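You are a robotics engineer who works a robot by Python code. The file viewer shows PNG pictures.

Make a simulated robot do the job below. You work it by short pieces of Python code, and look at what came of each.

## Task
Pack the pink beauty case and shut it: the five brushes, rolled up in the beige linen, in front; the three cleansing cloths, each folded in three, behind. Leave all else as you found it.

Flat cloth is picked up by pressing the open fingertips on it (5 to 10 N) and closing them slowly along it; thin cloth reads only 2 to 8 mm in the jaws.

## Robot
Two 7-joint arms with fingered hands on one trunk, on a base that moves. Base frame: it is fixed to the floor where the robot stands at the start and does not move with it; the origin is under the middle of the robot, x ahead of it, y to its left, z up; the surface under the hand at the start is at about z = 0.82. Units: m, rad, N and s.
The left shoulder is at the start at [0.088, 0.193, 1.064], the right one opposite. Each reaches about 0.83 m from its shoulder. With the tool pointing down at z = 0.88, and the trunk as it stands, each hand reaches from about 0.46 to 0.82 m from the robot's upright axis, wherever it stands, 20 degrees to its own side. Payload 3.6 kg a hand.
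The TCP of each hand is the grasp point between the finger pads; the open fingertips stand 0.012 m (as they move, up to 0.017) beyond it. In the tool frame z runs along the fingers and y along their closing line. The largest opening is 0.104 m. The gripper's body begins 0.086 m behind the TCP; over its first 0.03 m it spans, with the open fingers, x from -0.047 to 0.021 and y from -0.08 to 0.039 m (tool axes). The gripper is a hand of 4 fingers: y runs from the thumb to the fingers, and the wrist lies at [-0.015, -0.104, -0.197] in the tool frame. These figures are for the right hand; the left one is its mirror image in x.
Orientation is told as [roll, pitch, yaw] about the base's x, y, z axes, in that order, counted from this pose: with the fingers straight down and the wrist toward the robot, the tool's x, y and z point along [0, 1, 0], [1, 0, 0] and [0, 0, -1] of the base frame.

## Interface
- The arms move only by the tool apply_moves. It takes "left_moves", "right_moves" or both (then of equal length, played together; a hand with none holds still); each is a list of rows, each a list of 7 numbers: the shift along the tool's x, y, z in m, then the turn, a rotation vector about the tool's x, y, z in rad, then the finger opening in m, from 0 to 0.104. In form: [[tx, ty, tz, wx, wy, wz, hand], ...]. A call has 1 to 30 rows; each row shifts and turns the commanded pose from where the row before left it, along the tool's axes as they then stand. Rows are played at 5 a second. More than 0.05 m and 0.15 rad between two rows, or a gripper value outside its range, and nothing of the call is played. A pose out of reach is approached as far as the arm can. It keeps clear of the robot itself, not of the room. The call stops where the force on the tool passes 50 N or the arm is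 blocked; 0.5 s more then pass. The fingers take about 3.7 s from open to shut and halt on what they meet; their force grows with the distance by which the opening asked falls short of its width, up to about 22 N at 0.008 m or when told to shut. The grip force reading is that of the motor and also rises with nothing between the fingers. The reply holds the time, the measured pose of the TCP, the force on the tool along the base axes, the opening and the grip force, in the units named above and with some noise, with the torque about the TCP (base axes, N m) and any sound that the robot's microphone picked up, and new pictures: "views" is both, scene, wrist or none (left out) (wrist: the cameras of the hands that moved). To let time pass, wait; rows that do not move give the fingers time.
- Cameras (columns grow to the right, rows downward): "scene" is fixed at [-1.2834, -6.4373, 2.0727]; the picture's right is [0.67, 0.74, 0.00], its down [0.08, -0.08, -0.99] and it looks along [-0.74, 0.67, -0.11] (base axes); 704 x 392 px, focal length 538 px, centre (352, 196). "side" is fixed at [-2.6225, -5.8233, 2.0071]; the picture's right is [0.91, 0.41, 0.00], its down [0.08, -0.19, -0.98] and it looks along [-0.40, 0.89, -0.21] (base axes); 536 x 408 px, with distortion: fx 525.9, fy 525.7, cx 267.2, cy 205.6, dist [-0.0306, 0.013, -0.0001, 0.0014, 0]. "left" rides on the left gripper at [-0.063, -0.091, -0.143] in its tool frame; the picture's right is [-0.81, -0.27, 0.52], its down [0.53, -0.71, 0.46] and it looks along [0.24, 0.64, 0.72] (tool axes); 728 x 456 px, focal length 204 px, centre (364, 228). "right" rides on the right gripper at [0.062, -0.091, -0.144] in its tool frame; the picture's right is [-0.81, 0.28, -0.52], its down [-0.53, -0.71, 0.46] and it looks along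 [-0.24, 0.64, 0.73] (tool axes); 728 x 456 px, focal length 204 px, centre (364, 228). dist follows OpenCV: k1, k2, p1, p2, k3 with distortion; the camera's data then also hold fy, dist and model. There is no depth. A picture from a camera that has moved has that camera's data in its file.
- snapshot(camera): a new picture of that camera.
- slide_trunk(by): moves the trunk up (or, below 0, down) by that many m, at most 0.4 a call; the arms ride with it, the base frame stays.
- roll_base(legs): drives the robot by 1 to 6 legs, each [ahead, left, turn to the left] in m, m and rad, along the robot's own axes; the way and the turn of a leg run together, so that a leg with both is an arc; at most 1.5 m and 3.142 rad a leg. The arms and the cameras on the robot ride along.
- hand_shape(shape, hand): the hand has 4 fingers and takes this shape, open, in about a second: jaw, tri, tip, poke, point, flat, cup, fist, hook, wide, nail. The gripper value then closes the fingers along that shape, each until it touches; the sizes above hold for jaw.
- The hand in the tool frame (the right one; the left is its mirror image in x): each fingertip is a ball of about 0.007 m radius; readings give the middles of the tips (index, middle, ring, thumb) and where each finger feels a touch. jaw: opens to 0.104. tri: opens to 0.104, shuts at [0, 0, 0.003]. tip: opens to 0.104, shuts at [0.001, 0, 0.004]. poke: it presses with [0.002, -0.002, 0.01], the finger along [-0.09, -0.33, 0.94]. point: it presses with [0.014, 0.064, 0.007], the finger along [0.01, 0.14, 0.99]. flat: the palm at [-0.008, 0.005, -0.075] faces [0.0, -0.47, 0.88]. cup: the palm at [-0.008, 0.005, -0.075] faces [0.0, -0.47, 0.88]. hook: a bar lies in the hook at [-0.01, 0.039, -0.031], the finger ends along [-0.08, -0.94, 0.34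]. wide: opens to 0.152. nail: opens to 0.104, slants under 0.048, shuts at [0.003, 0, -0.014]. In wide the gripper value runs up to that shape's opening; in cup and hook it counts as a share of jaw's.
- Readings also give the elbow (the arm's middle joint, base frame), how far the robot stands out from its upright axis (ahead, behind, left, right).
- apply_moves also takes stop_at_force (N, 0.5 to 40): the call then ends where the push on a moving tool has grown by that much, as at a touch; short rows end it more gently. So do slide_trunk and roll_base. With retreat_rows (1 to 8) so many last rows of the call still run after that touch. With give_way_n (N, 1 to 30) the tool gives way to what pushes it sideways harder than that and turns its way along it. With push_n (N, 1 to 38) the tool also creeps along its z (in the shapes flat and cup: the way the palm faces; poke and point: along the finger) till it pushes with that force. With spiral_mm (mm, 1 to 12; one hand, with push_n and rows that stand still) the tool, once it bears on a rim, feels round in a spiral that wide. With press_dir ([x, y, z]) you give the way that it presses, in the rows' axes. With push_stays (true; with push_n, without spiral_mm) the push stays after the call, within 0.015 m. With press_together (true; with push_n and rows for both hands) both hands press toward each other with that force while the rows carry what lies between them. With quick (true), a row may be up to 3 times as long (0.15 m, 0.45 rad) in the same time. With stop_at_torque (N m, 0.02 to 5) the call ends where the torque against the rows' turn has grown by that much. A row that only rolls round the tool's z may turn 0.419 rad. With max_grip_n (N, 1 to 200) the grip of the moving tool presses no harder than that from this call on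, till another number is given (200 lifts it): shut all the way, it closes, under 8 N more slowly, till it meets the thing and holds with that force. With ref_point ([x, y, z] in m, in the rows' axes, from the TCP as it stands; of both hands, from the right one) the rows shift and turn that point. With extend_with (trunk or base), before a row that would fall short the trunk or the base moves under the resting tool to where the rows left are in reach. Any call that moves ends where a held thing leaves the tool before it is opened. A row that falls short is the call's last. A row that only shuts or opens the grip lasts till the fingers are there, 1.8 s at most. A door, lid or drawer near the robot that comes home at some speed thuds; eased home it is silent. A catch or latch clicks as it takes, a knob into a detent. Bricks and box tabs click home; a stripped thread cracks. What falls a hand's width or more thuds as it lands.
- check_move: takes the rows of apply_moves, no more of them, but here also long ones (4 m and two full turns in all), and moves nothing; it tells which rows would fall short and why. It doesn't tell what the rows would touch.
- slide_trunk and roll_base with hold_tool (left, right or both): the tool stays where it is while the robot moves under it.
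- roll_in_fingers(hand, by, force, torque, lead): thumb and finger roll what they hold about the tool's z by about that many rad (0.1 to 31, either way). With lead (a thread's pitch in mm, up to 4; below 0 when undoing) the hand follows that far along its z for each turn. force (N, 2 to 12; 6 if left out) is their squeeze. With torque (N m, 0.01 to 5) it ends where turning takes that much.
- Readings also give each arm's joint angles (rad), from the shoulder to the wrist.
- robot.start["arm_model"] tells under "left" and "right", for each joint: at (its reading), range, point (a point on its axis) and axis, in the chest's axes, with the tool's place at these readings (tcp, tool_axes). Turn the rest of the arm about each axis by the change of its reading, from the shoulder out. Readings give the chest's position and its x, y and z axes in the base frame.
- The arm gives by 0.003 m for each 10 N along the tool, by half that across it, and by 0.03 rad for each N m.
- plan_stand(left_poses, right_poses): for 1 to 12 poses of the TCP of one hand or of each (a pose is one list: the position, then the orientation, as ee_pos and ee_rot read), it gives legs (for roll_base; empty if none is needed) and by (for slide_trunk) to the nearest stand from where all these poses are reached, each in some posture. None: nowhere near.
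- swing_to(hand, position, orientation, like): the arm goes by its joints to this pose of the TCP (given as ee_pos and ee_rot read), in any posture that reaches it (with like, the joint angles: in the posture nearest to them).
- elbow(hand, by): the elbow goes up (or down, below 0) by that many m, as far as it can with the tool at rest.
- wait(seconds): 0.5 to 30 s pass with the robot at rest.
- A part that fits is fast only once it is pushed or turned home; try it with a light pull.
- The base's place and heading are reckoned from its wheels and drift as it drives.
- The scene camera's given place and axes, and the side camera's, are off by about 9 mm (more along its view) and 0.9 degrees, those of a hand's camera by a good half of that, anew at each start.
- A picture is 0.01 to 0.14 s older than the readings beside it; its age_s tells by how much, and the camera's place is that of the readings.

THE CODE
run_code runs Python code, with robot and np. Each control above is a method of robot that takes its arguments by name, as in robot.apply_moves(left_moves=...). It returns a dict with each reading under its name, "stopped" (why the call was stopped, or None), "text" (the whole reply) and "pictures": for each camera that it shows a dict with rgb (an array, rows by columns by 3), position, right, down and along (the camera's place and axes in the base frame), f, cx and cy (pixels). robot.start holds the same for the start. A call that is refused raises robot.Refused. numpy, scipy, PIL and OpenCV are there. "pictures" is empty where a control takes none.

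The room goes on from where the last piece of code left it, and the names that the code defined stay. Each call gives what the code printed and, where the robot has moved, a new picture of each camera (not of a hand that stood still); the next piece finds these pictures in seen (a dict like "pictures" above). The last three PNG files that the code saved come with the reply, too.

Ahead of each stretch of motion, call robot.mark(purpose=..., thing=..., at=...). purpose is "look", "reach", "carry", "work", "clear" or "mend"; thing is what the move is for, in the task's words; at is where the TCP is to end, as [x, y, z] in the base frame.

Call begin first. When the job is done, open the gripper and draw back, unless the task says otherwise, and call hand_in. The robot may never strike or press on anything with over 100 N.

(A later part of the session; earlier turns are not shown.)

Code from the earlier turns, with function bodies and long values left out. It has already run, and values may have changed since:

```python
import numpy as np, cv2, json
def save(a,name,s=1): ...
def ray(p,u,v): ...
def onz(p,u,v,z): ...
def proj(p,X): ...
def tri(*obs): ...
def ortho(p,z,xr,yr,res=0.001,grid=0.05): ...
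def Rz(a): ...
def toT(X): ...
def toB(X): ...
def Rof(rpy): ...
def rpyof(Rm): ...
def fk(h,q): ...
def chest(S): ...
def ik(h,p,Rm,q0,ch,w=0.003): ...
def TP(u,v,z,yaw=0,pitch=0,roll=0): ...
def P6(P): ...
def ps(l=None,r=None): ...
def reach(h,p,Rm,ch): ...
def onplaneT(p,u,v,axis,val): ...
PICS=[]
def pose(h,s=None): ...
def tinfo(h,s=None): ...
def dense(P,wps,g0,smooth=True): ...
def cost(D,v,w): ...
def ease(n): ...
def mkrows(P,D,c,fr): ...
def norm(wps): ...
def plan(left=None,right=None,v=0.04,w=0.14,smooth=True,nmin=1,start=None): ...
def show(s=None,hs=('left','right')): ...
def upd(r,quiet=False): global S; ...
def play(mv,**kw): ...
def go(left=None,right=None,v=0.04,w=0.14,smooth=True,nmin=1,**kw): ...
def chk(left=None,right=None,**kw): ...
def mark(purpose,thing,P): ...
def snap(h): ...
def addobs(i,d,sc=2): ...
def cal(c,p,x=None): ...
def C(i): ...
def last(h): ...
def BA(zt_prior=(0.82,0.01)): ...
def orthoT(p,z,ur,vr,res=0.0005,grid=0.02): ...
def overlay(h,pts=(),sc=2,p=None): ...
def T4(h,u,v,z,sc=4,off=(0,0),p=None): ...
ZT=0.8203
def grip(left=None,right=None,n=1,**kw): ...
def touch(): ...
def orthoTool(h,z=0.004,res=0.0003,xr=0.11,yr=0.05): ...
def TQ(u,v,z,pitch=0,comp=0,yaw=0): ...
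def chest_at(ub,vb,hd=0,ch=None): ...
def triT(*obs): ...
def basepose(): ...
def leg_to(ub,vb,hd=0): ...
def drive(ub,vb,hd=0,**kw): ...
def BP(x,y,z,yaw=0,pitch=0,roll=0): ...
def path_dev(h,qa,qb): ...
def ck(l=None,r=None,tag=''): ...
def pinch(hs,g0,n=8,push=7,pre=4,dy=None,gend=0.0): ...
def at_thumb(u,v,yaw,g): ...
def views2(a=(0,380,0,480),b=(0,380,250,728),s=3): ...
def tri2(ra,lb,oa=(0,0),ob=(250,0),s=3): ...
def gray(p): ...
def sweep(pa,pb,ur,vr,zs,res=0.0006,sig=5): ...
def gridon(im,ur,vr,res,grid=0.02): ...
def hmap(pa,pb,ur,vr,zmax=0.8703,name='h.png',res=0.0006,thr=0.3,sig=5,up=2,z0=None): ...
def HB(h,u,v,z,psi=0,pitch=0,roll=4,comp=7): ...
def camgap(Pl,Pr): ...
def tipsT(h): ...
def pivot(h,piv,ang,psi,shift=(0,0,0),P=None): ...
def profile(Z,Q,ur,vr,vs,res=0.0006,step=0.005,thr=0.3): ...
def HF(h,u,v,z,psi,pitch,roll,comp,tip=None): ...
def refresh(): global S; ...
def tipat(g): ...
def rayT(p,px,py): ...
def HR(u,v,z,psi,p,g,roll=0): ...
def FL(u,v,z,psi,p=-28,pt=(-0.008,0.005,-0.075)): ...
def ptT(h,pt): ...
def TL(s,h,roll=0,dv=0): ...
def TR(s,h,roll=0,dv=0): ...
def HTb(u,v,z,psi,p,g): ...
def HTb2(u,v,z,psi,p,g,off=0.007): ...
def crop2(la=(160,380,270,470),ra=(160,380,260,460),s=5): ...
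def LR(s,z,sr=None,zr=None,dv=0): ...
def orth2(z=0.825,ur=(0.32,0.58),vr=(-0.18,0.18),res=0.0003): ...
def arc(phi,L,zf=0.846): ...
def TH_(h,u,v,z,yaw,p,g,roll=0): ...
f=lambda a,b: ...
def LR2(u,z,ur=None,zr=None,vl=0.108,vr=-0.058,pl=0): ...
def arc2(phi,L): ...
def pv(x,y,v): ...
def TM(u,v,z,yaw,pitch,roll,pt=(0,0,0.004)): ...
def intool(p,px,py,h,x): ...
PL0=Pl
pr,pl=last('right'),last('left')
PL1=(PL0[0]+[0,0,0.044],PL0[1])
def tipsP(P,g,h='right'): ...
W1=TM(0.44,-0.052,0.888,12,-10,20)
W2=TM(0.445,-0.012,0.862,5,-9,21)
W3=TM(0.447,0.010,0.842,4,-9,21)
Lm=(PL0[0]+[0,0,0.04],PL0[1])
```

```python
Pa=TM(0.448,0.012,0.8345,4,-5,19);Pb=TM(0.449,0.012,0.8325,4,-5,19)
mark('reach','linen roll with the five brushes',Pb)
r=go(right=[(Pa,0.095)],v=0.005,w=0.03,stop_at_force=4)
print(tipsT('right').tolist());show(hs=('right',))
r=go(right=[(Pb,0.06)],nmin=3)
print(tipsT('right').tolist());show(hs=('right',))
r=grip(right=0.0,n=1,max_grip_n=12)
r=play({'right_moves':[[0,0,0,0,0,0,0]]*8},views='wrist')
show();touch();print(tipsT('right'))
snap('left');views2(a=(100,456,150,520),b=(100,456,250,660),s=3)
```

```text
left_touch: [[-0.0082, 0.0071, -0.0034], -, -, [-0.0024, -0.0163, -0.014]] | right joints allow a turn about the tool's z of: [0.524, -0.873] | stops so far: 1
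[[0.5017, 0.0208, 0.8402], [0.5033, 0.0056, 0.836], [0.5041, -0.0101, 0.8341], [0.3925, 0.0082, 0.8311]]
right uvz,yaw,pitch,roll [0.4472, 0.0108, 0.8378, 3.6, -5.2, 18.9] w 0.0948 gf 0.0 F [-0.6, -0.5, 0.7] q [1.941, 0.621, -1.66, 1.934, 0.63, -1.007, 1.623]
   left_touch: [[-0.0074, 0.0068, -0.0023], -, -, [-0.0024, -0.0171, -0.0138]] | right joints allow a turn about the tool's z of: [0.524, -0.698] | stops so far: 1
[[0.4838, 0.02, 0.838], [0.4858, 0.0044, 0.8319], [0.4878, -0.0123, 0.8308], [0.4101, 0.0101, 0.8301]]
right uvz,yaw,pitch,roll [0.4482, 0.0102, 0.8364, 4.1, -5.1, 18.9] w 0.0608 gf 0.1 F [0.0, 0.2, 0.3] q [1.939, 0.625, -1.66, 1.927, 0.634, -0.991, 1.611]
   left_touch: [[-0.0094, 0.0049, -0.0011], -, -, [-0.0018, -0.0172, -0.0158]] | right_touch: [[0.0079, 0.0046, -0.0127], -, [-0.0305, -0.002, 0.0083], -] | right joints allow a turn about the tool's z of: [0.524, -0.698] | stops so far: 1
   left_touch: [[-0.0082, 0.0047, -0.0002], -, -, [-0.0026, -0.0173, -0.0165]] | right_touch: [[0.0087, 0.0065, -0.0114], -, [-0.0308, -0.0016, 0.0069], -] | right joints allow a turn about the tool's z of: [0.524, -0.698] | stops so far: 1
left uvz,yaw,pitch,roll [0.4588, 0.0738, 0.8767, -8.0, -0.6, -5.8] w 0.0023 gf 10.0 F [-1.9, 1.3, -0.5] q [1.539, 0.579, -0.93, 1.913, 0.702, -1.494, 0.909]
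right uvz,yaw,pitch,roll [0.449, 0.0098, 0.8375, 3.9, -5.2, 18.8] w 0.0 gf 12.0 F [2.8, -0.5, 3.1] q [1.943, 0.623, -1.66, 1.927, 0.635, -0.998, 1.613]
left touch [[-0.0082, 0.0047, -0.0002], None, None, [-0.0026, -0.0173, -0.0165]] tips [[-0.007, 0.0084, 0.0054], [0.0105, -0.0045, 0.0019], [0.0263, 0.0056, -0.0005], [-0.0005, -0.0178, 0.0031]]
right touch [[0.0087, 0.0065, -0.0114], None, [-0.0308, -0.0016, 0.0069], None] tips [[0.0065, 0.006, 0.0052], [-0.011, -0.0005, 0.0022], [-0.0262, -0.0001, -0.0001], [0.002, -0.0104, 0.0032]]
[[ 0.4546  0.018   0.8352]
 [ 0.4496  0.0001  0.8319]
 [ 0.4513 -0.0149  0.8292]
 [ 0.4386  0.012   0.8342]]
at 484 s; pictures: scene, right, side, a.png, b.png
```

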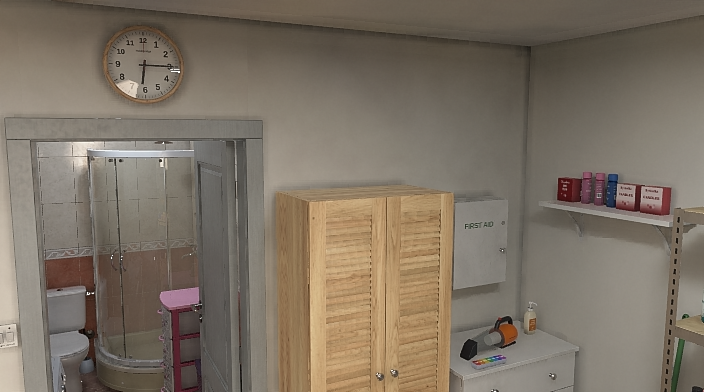

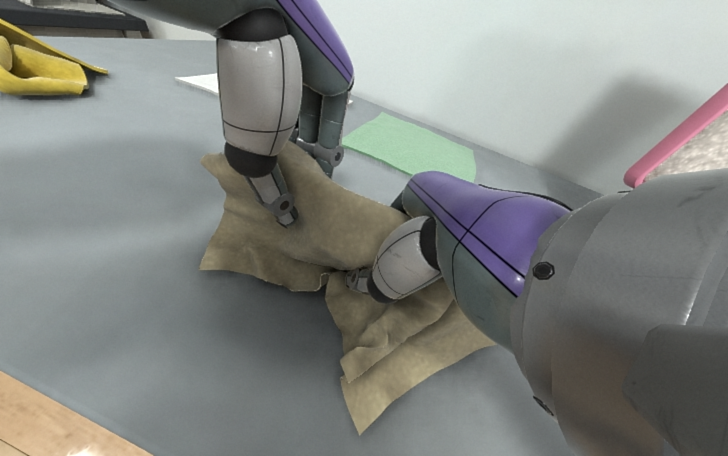

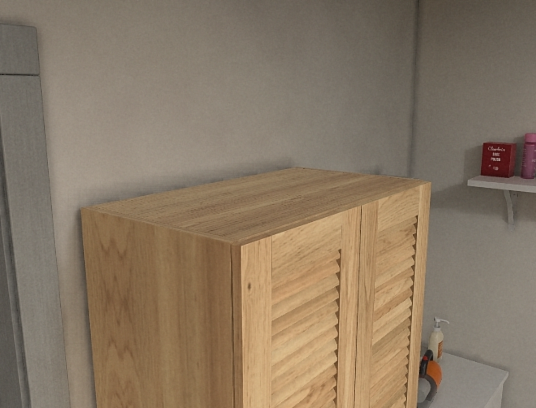

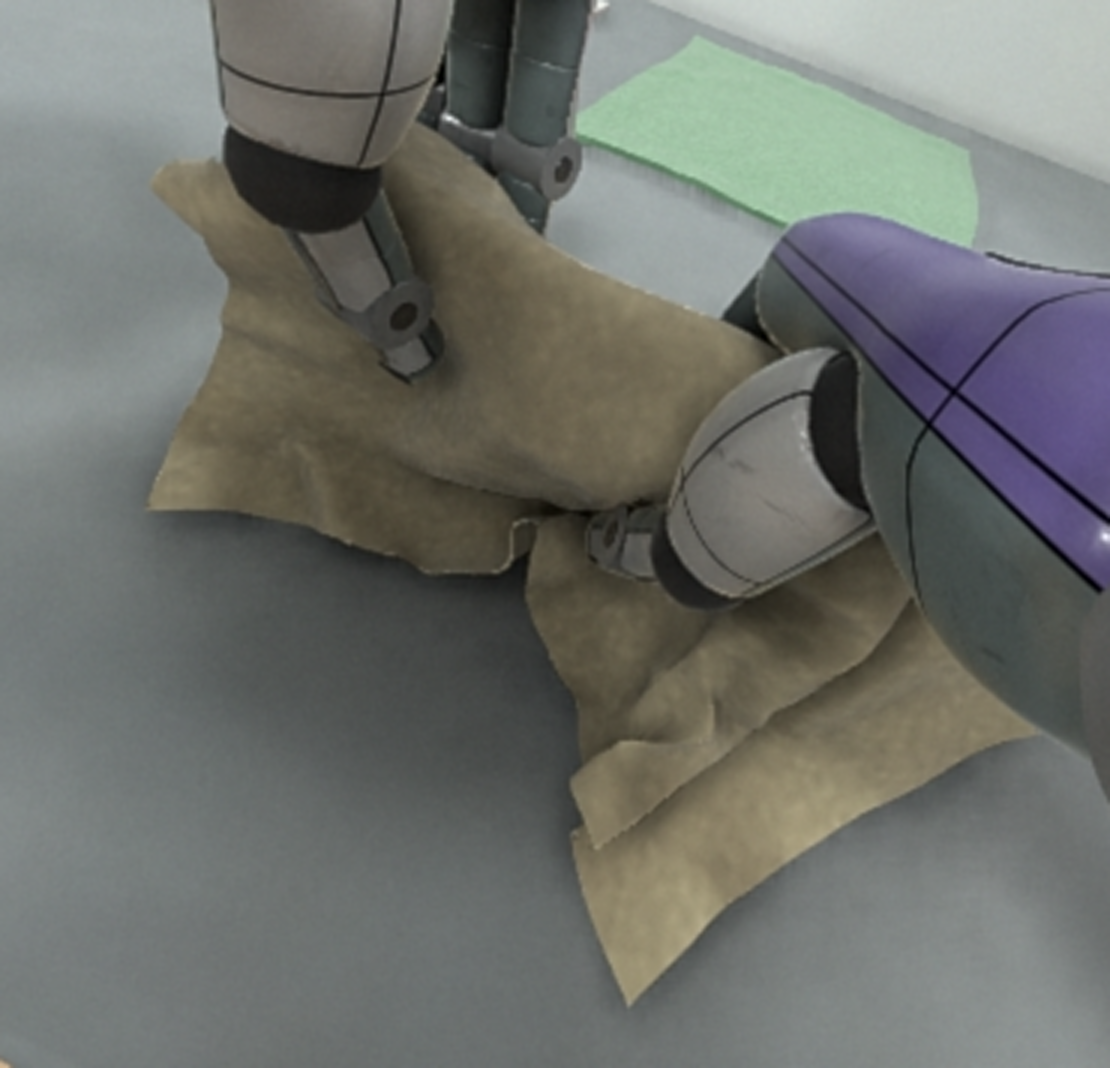

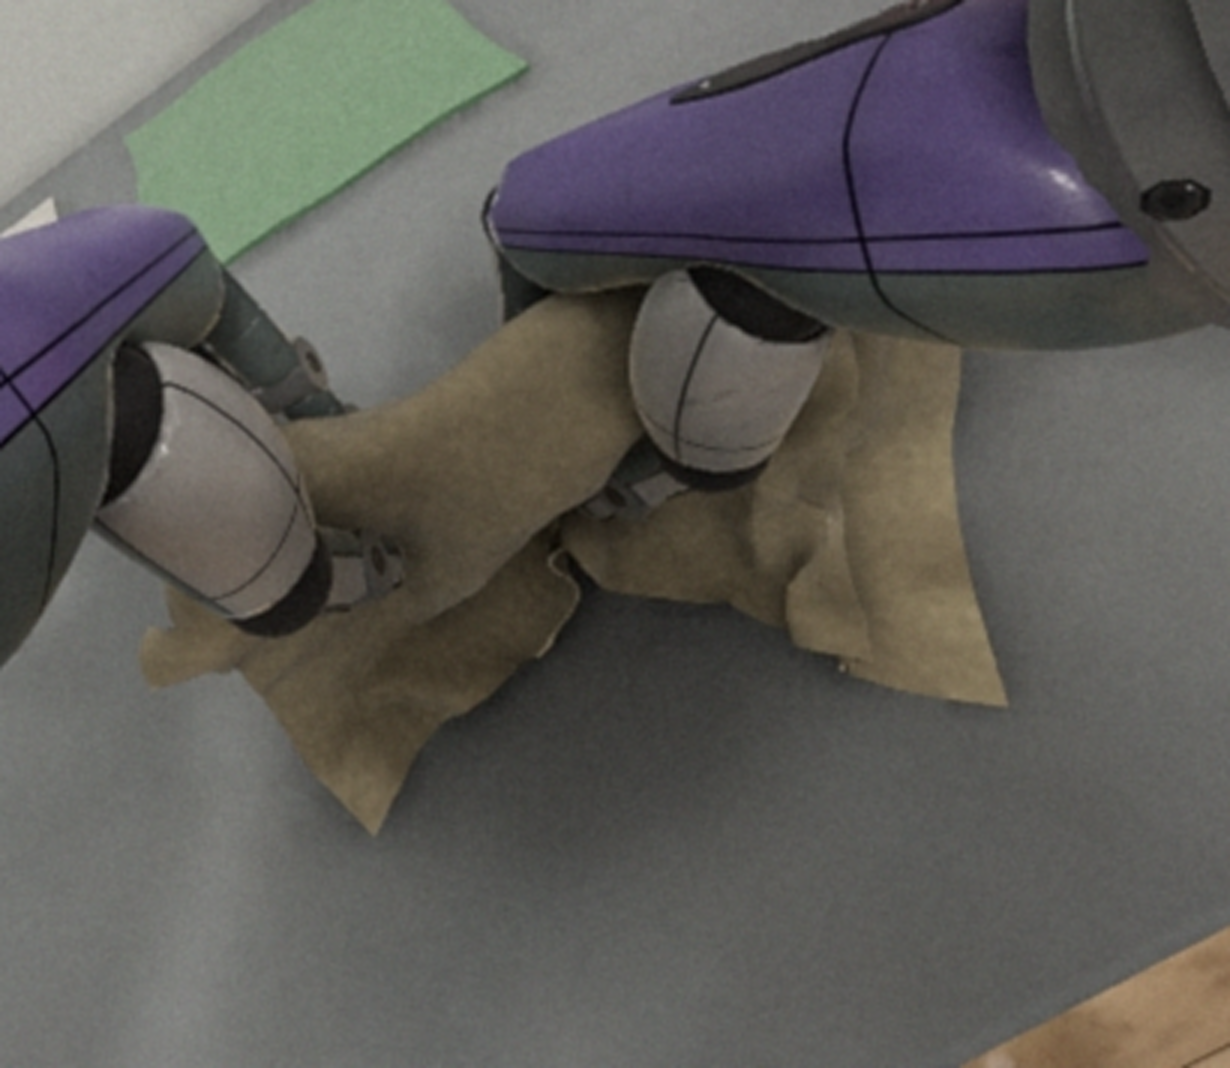

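```python
L1=TP(0.457,0.078,0.878,-8,-0.6,-5.8);L2=TP(0.457,0.105,0.915,-12,-2,-8);L3=TP(0.46,0.19,0.93,-25,-8,-12)
ck(l=[(L1,0.06),(L2,0.065),(L3,0.065)])
mark('clear','linen roll with the five brushes',L3)
r=go(left=[(L1,0.06)],nmin=6,max_grip_n=200)
r=go(left=[(L2,0.065),(L3,0.065)],v=0.025,views='wrist')
show();touch();print(tipsT('right'))
snap('right');views2(a=(100,456,150,520),b=(60,416,300,728),s=3)
```

```text
| every row is in reach
   right_touch: [[0.0063, 0.0041, -0.0122], -, [-0.0309, -0.0022, 0.0081], [0.0031, -0.0071, -0.0114]] | left joints allow a turn about the tool's z of: [3.316, -2.443] | stops so far: 1
   right_touch: [[0.0058, 0.0043, -0.0127], -, [-0.031, -0.0018, 0.0067], [0.0035, -0.0085, -0.0122]] | left joints allow a turn about the tool's z of: [2.793, -3.142] | stops so far: 1
left uvz,yaw,pitch,roll [0.4607, 0.1907, 0.9298, -24.8, -8.5, -12.0] w 0.0628 gf 0.0 F [-0.8, 0.7, 0.2] q [1.419, 0.946, -0.632, 1.874, 1.251, -1.161, 0.3]
right uvz,yaw,pitch,roll [0.4489, 0.0106, 0.8372, 4.1, -4.8, 18.9] w 0.0 gf 11.9 F [1.3, 0.6, 3.1] q [1.944, 0.62, -1.658, 1.92, 0.649, -0.993, 1.602]
left touch None tips [[-0.0058, 0.0387, 0.0038], [0.0111, 0.0392, 0.0039], [0.0283, 0.0397, -0.0001], [0.0004, -0.0398, 0.0022]]
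right touch [[0.0058, 0.0043, -0.0127], None, [-0.031, -0.0018, 0.0067], [0.0035, -0.0085, -0.0122]] tips [[0.0055, 0.0049, 0.0052], [-0.011, -0.0005, 0.0022], [-0.0265, -0.0014, 0.0003], [-0.0004, -0.0088, 0.0026]]
[[ 0.4536  0.0179  0.8345]
 [ 0.4496  0.0009  0.8315]
 [ 0.4501 -0.0143  0.8282]
 [ 0.4404  0.0105  0.8339]]
at 490 s; pictures: scene, left, side, a.png, b.png
```

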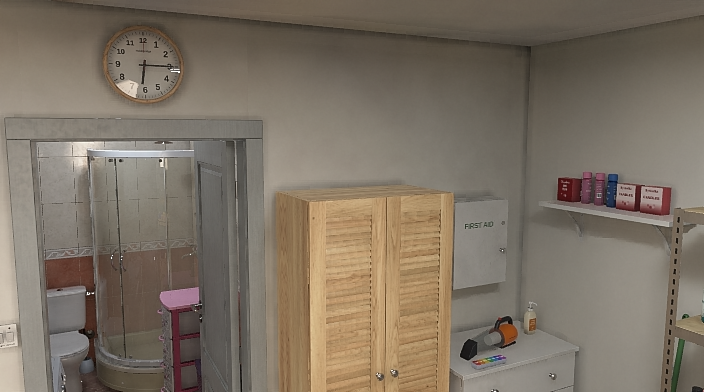

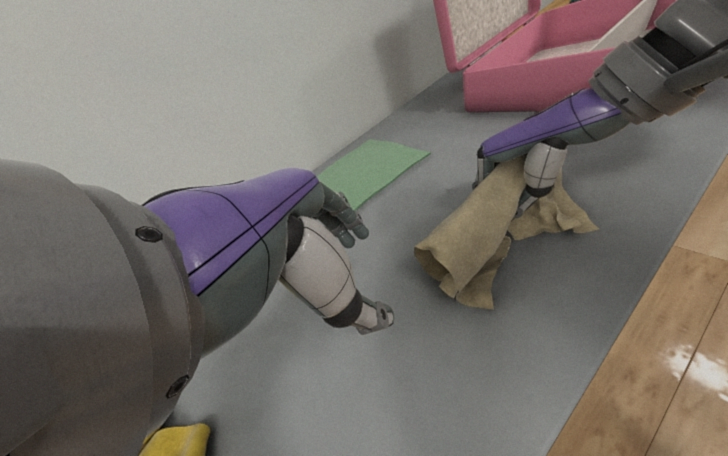

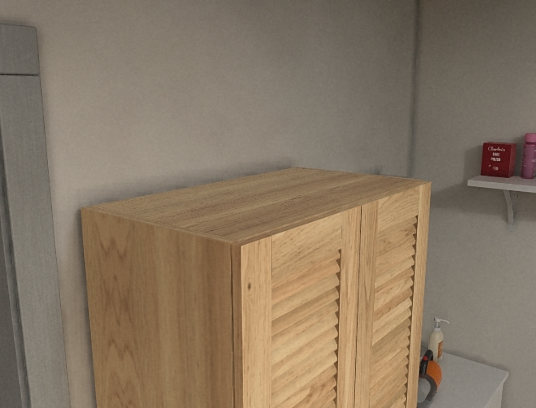

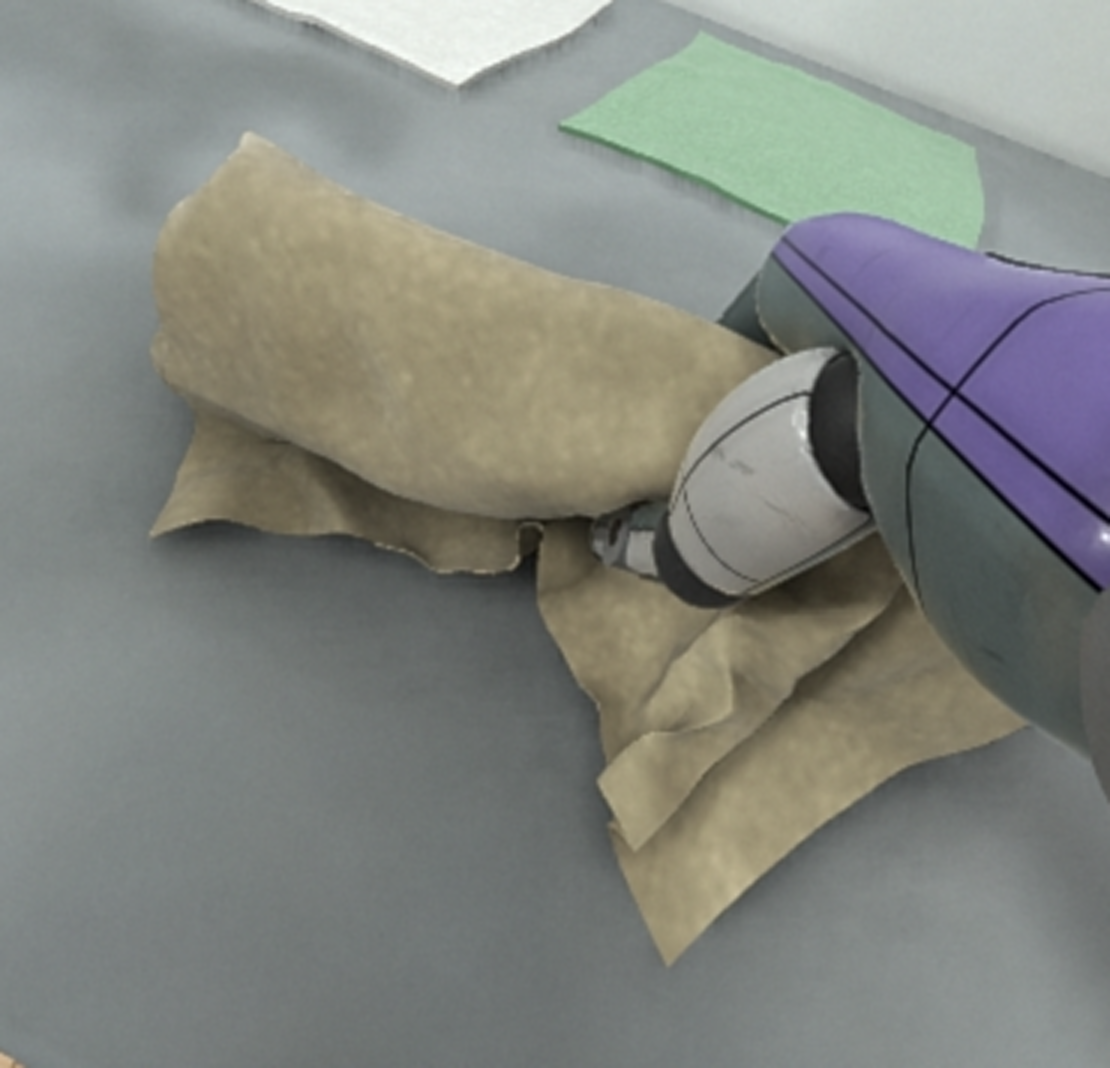

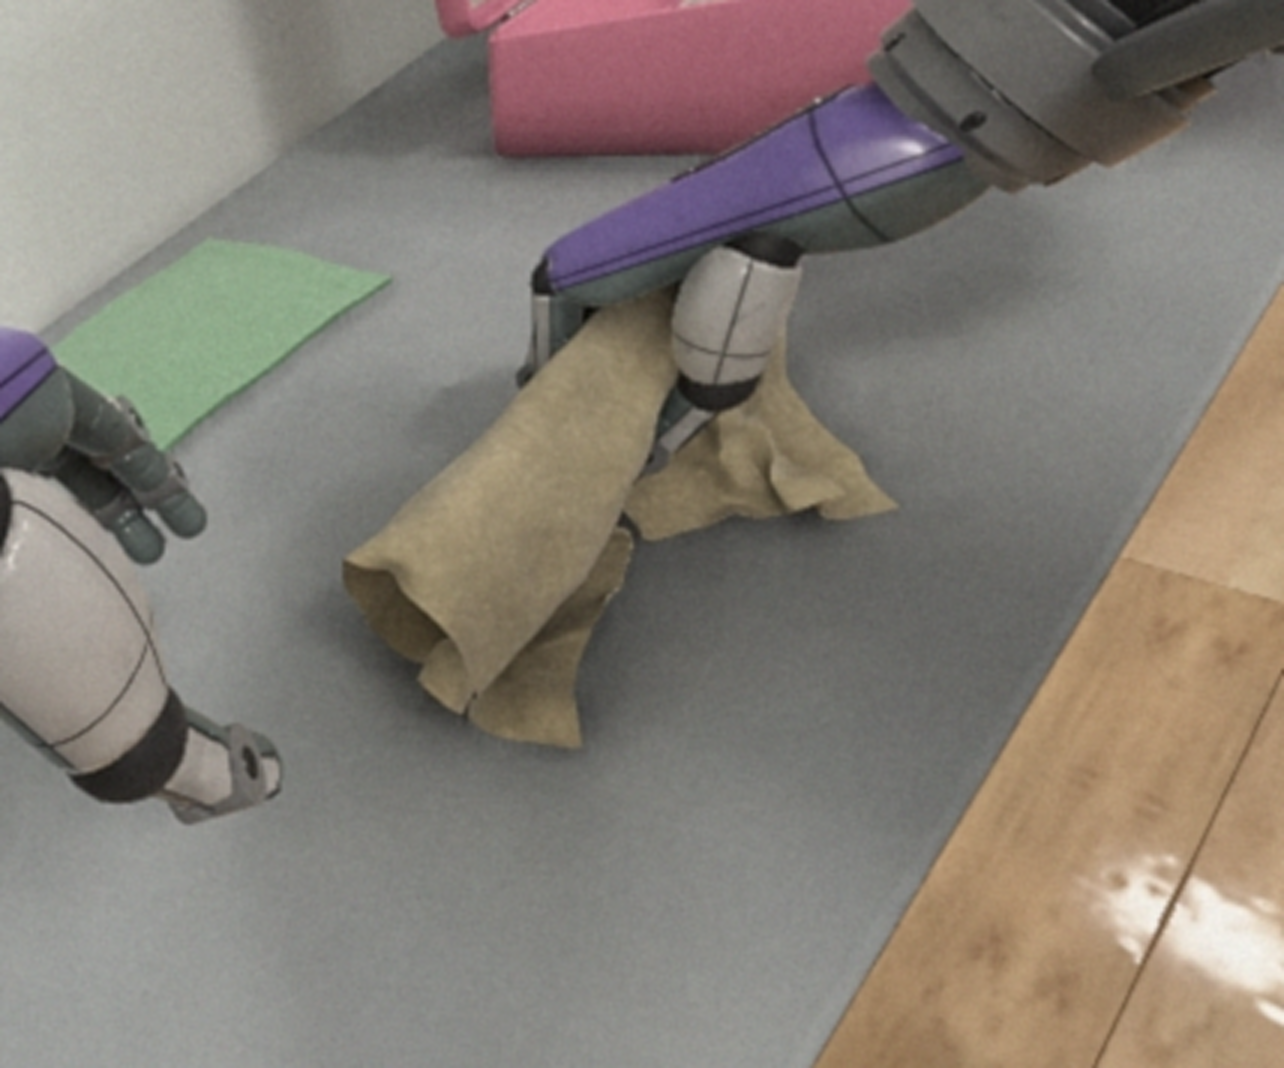

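```python
print('corner',tri2((250,135),(345,560),oa=(150,100),ob=(300,60)),'tail',tri2((152,537),(580,745),oa=(150,100),ob=(300,60)))
Pr=pose('right');PR0=Pr
P=(Pr[0]+[0,0,0.03],Pr[1])
mark('carry','linen roll with the five brushes',P)
r=go(right=[(P,0.0)],v=0.005,views='wrist')
show();touch()
snap('left');views2(a=(100,456,150,520),b=(60,416,300,728),s=3)
```

```text
corner (array([0.4628, 0.1335, 0.8956]), 0.001) tail (array([0.3906, 0.1154, 0.8237]), 0.0014)
   right_touch: [[0.0063, 0.0017, -0.0109], -, -, [0.002, -0.0086, -0.0099]] | right joints allow a turn about the tool's z of: [2.094, -0.698] | stops so far: 1
left uvz,yaw,pitch,roll [0.4608, 0.1902, 0.93, -24.8, -8.4, -12.0] w 0.0628 gf 0.1 F [-1.0, 0.6, 0.0] q [1.421, 0.946, -0.632, 1.874, 1.25, -1.164, 0.304]
right uvz,yaw,pitch,roll [0.4491, 0.0103, 0.8663, 4.0, -4.8, 19.0] w 0.0 gf 12.2 F [0.5, -0.1, -0.8] q [1.99, 0.632, -1.623, 1.948, 0.723, -1.033, 1.576]
left touch None tips [[-0.0058, 0.0387, 0.0038], [0.0111, 0.0392, 0.0039], [0.0283, 0.0397, -0.0001], [0.0004, -0.0398, 0.0022]]
right touch [[0.0063, 0.0017, -0.0109], None, None, [0.002, -0.0086, -0.0099]] tips [[0.0062, 0.003, 0.0038], [-0.0103, 0.0008, 0.0029], [-0.0272, -0.0001, 0.0015], [-0.0019, -0.0109, 0.0028]]
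at 492 s; pictures: scene, right, side, a.png, b.png
```

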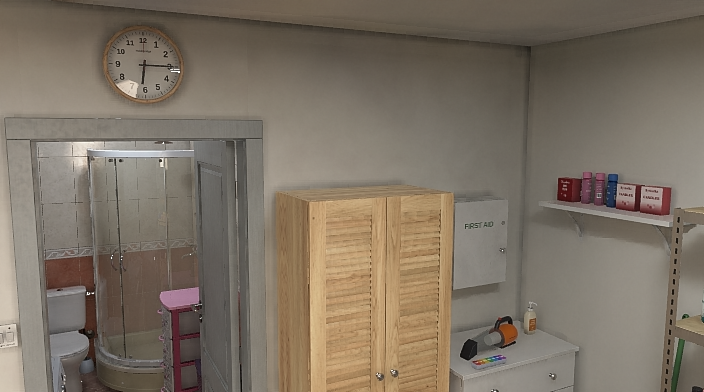

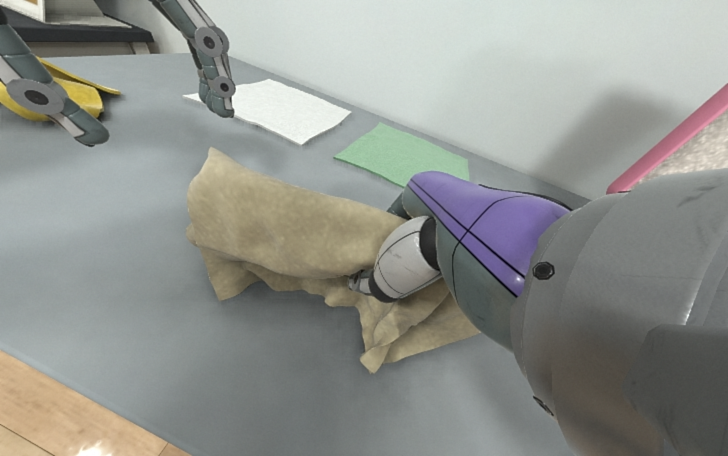

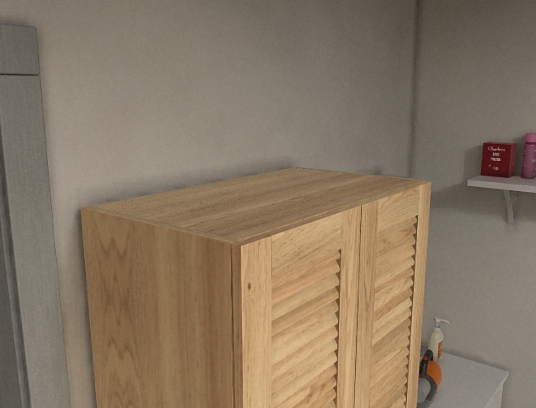

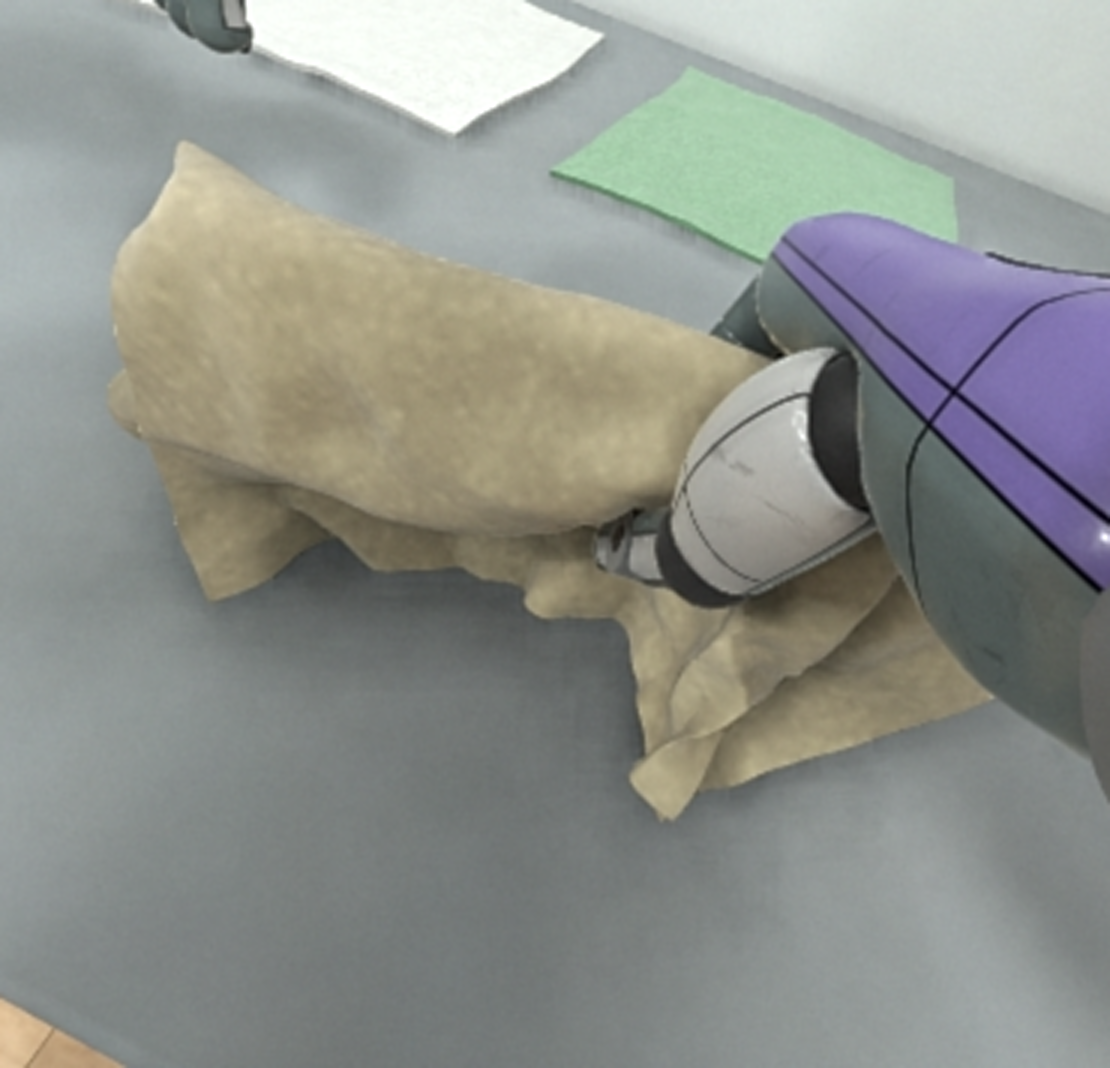

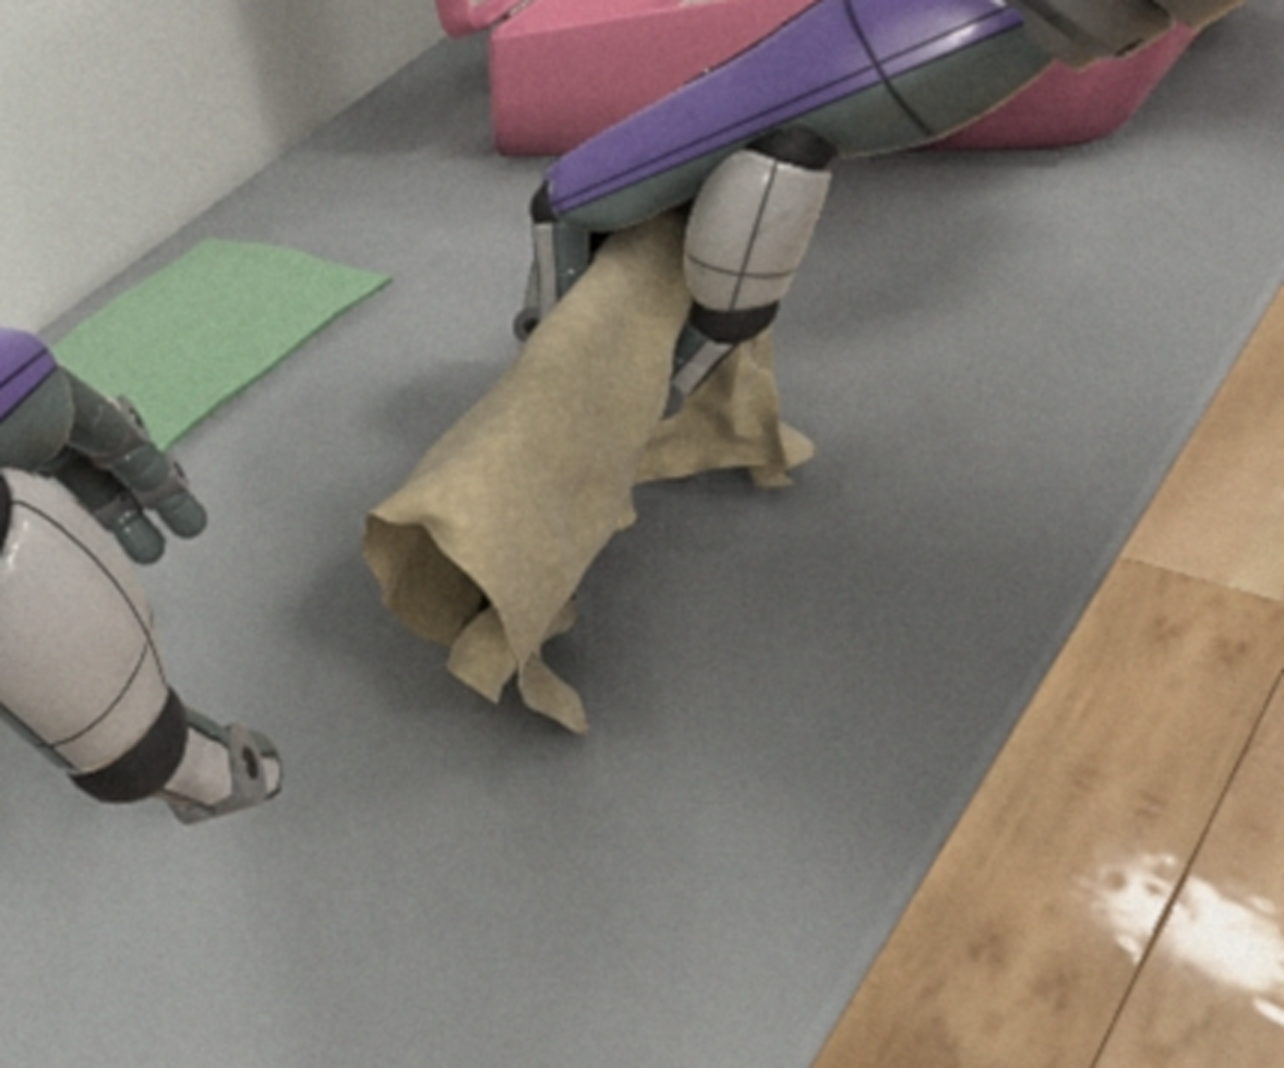

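```python
print('corner',tri2((183,143),(370,517),oa=(150,100),ob=(300,60)),'tail',tri2((215,600),(583,735),oa=(150,100),ob=(300,60)))
print('inner',tri2((110,400),(497,700),oa=(150,100),ob=(300,60)),'rtail',tri2((668,820),(790,483),oa=(150,100),ob=(300,60)))
pl=last('left');save(pl['rgb'][0:140,420:728],'a.png',4)
print(onplaneT(pl,497/3+300,154/3+60,2,ZT),onplaneT(pl,1090/3+300,146/3+60,2,ZT))
A=TP(0.45,-0.02,0.925,2,-3,10);B=TP(0.452,-0.17,0.99,0,0,6);C=TP(0.46,-0.46,0.99,0,3,5);D=TP(0.45,-0.46,0.85,0,10,3)
ck(r=[A,B,C,D])
```

```text
corner (array([0.4442, 0.1324, 0.9302]), 0.0008) tail (array([0.3925, 0.1089, 0.8182]), 0.0015)
inner (array([0.4064, 0.1365, 0.8748]), 0.0008) rtail (array([ 0.3911, -0.0352,  0.8163]), 0.0014)
[ 0.6991054  -0.30493143  0.8203    ] [ 0.38119941 -0.29987287  0.8203    ]
 | every row is in reach
at 492 s; pictures: scene, side, a.png
```

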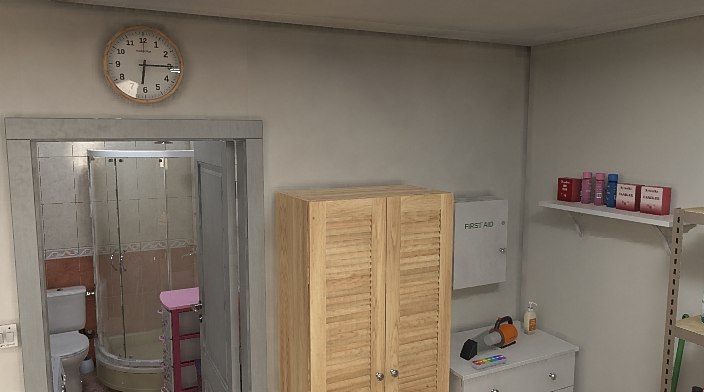

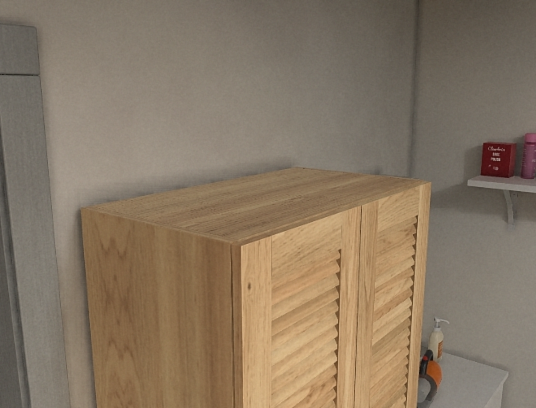

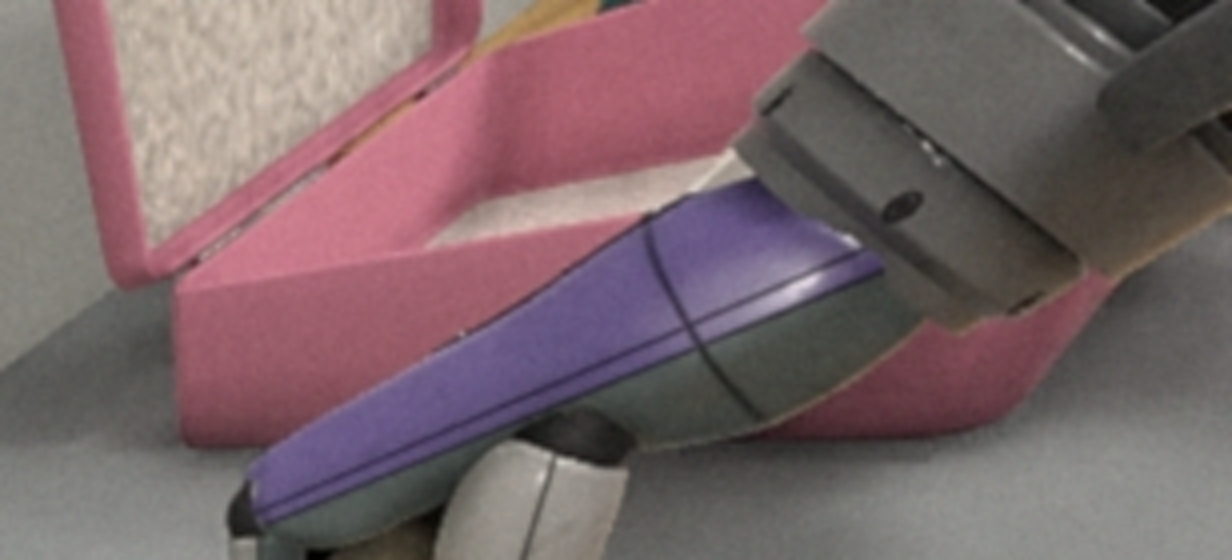

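```python
A=TP(0.45,-0.015,0.925,2,-3,15);B=TP(0.452,-0.14,0.995,0,0,13);C=TP(0.462,-0.47,1.0,-3,3,12)
ck(r=[A,B,C])
mark('carry','linen roll with the five brushes',C)
r=go(right=[(A,0),(B,0),(C,0)],v=0.022,w=0.05,views='wrist')
show();touch()
snap('left')
save(last('right')['rgb'],'a.png',2);save(last('left')['rgb'][0:200,400:728],'b.png',4)
```

```text
| every row is in reach
   right_touch: [[0.0063, 0.0021, -0.0111], -, -, [0.0022, -0.0089, -0.0093]] | right joints allow a turn about the tool's z of: [2.094, -0.698] | stops so far: 1
left uvz,yaw,pitch,roll [0.4608, 0.1902, 0.93, -24.8, -8.4, -12.0] w 0.0628 gf 0.0 F [-0.7, 0.2, 0.0] q [1.431, 0.955, -0.649, 1.874, 1.257, -1.154, 0.307]
right uvz,yaw,pitch,roll [0.4637, -0.4694, 0.9998, -2.8, 3.0, 12.0] w 0.0 gf 12.3 F [0.6, 0.3, -1.2] q [2.258, 1.267, -1.438, 1.218, 1.702, -1.222, 0.056]
left touch None tips [[-0.0058, 0.0387, 0.0038], [0.0111, 0.0392, 0.0039], [0.0283, 0.0397, -0.0001], [0.0004, -0.0398, 0.0022]]
right touch [[0.0063, 0.0021, -0.0111], None, None, [0.0022, -0.0089, -0.0093]] tips [[0.0062, 0.003, 0.0038], [-0.0103, 0.0008, 0.0029], [-0.0272, -0.0001, 0.0015], [-0.0019, -0.0109, 0.0028]]
Traceback (most recent call last):
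  File "code180", line 8, in <module>
    save(last('right')['rgb'],'a.png',2);save(last('left')['rgb'][0:200,400:728],'b.png',4)
         ~~~~^^^^^^^^^
  File "code8", line 18, in last
    def last(h): return C([i for i,(c,p,s) in enumerate(PICS) if c==h][-1])
                        ~^^^^^^^^^^^^^^^^^^^^^^^^^^^^^^^^^^^^^^^^^^^^^^^^^^
TypeError: 'tuple' object is not callable
at 498 s; pictures: scene, right, side
```

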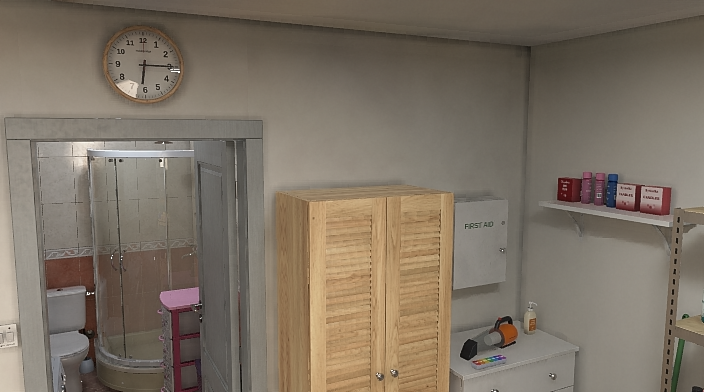

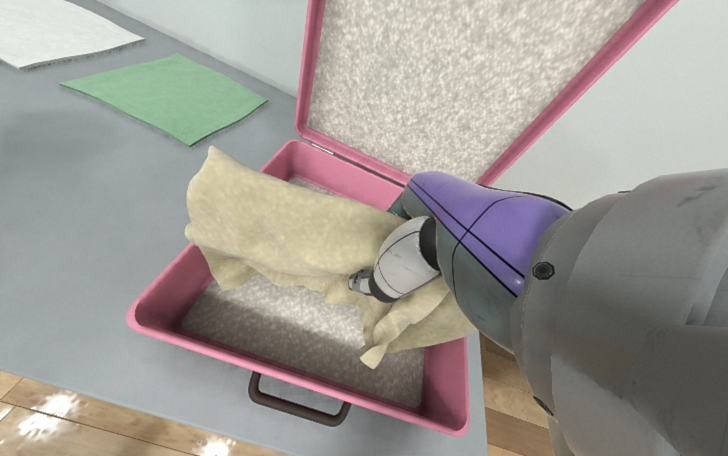

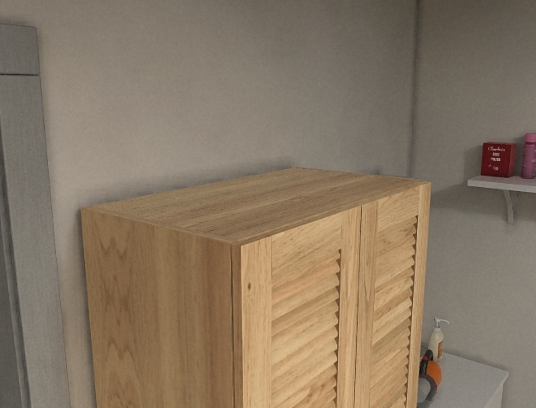

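```python
def CAL_(i): return cal(PICS[i][0],PICS[i][1])
C=CAL_
def last(h): return CAL_([i for i,(c,p,s) in enumerate(PICS) if c==h][-1])
pr,pl=last('right'),last('left')
save(orthoT(pr,0.911,(0.34,0.76),(-0.70,-0.25),0.0004),'a.png',1);save(pl['rgb'][0:160,420:728],'b.png',4)
save(orthoT(pr,0.828,(0.34,0.76),(-0.70,-0.25),0.0004),'c.png',1)
```

```text
at 498 s; pictures: a.png, b.png, c.png
```

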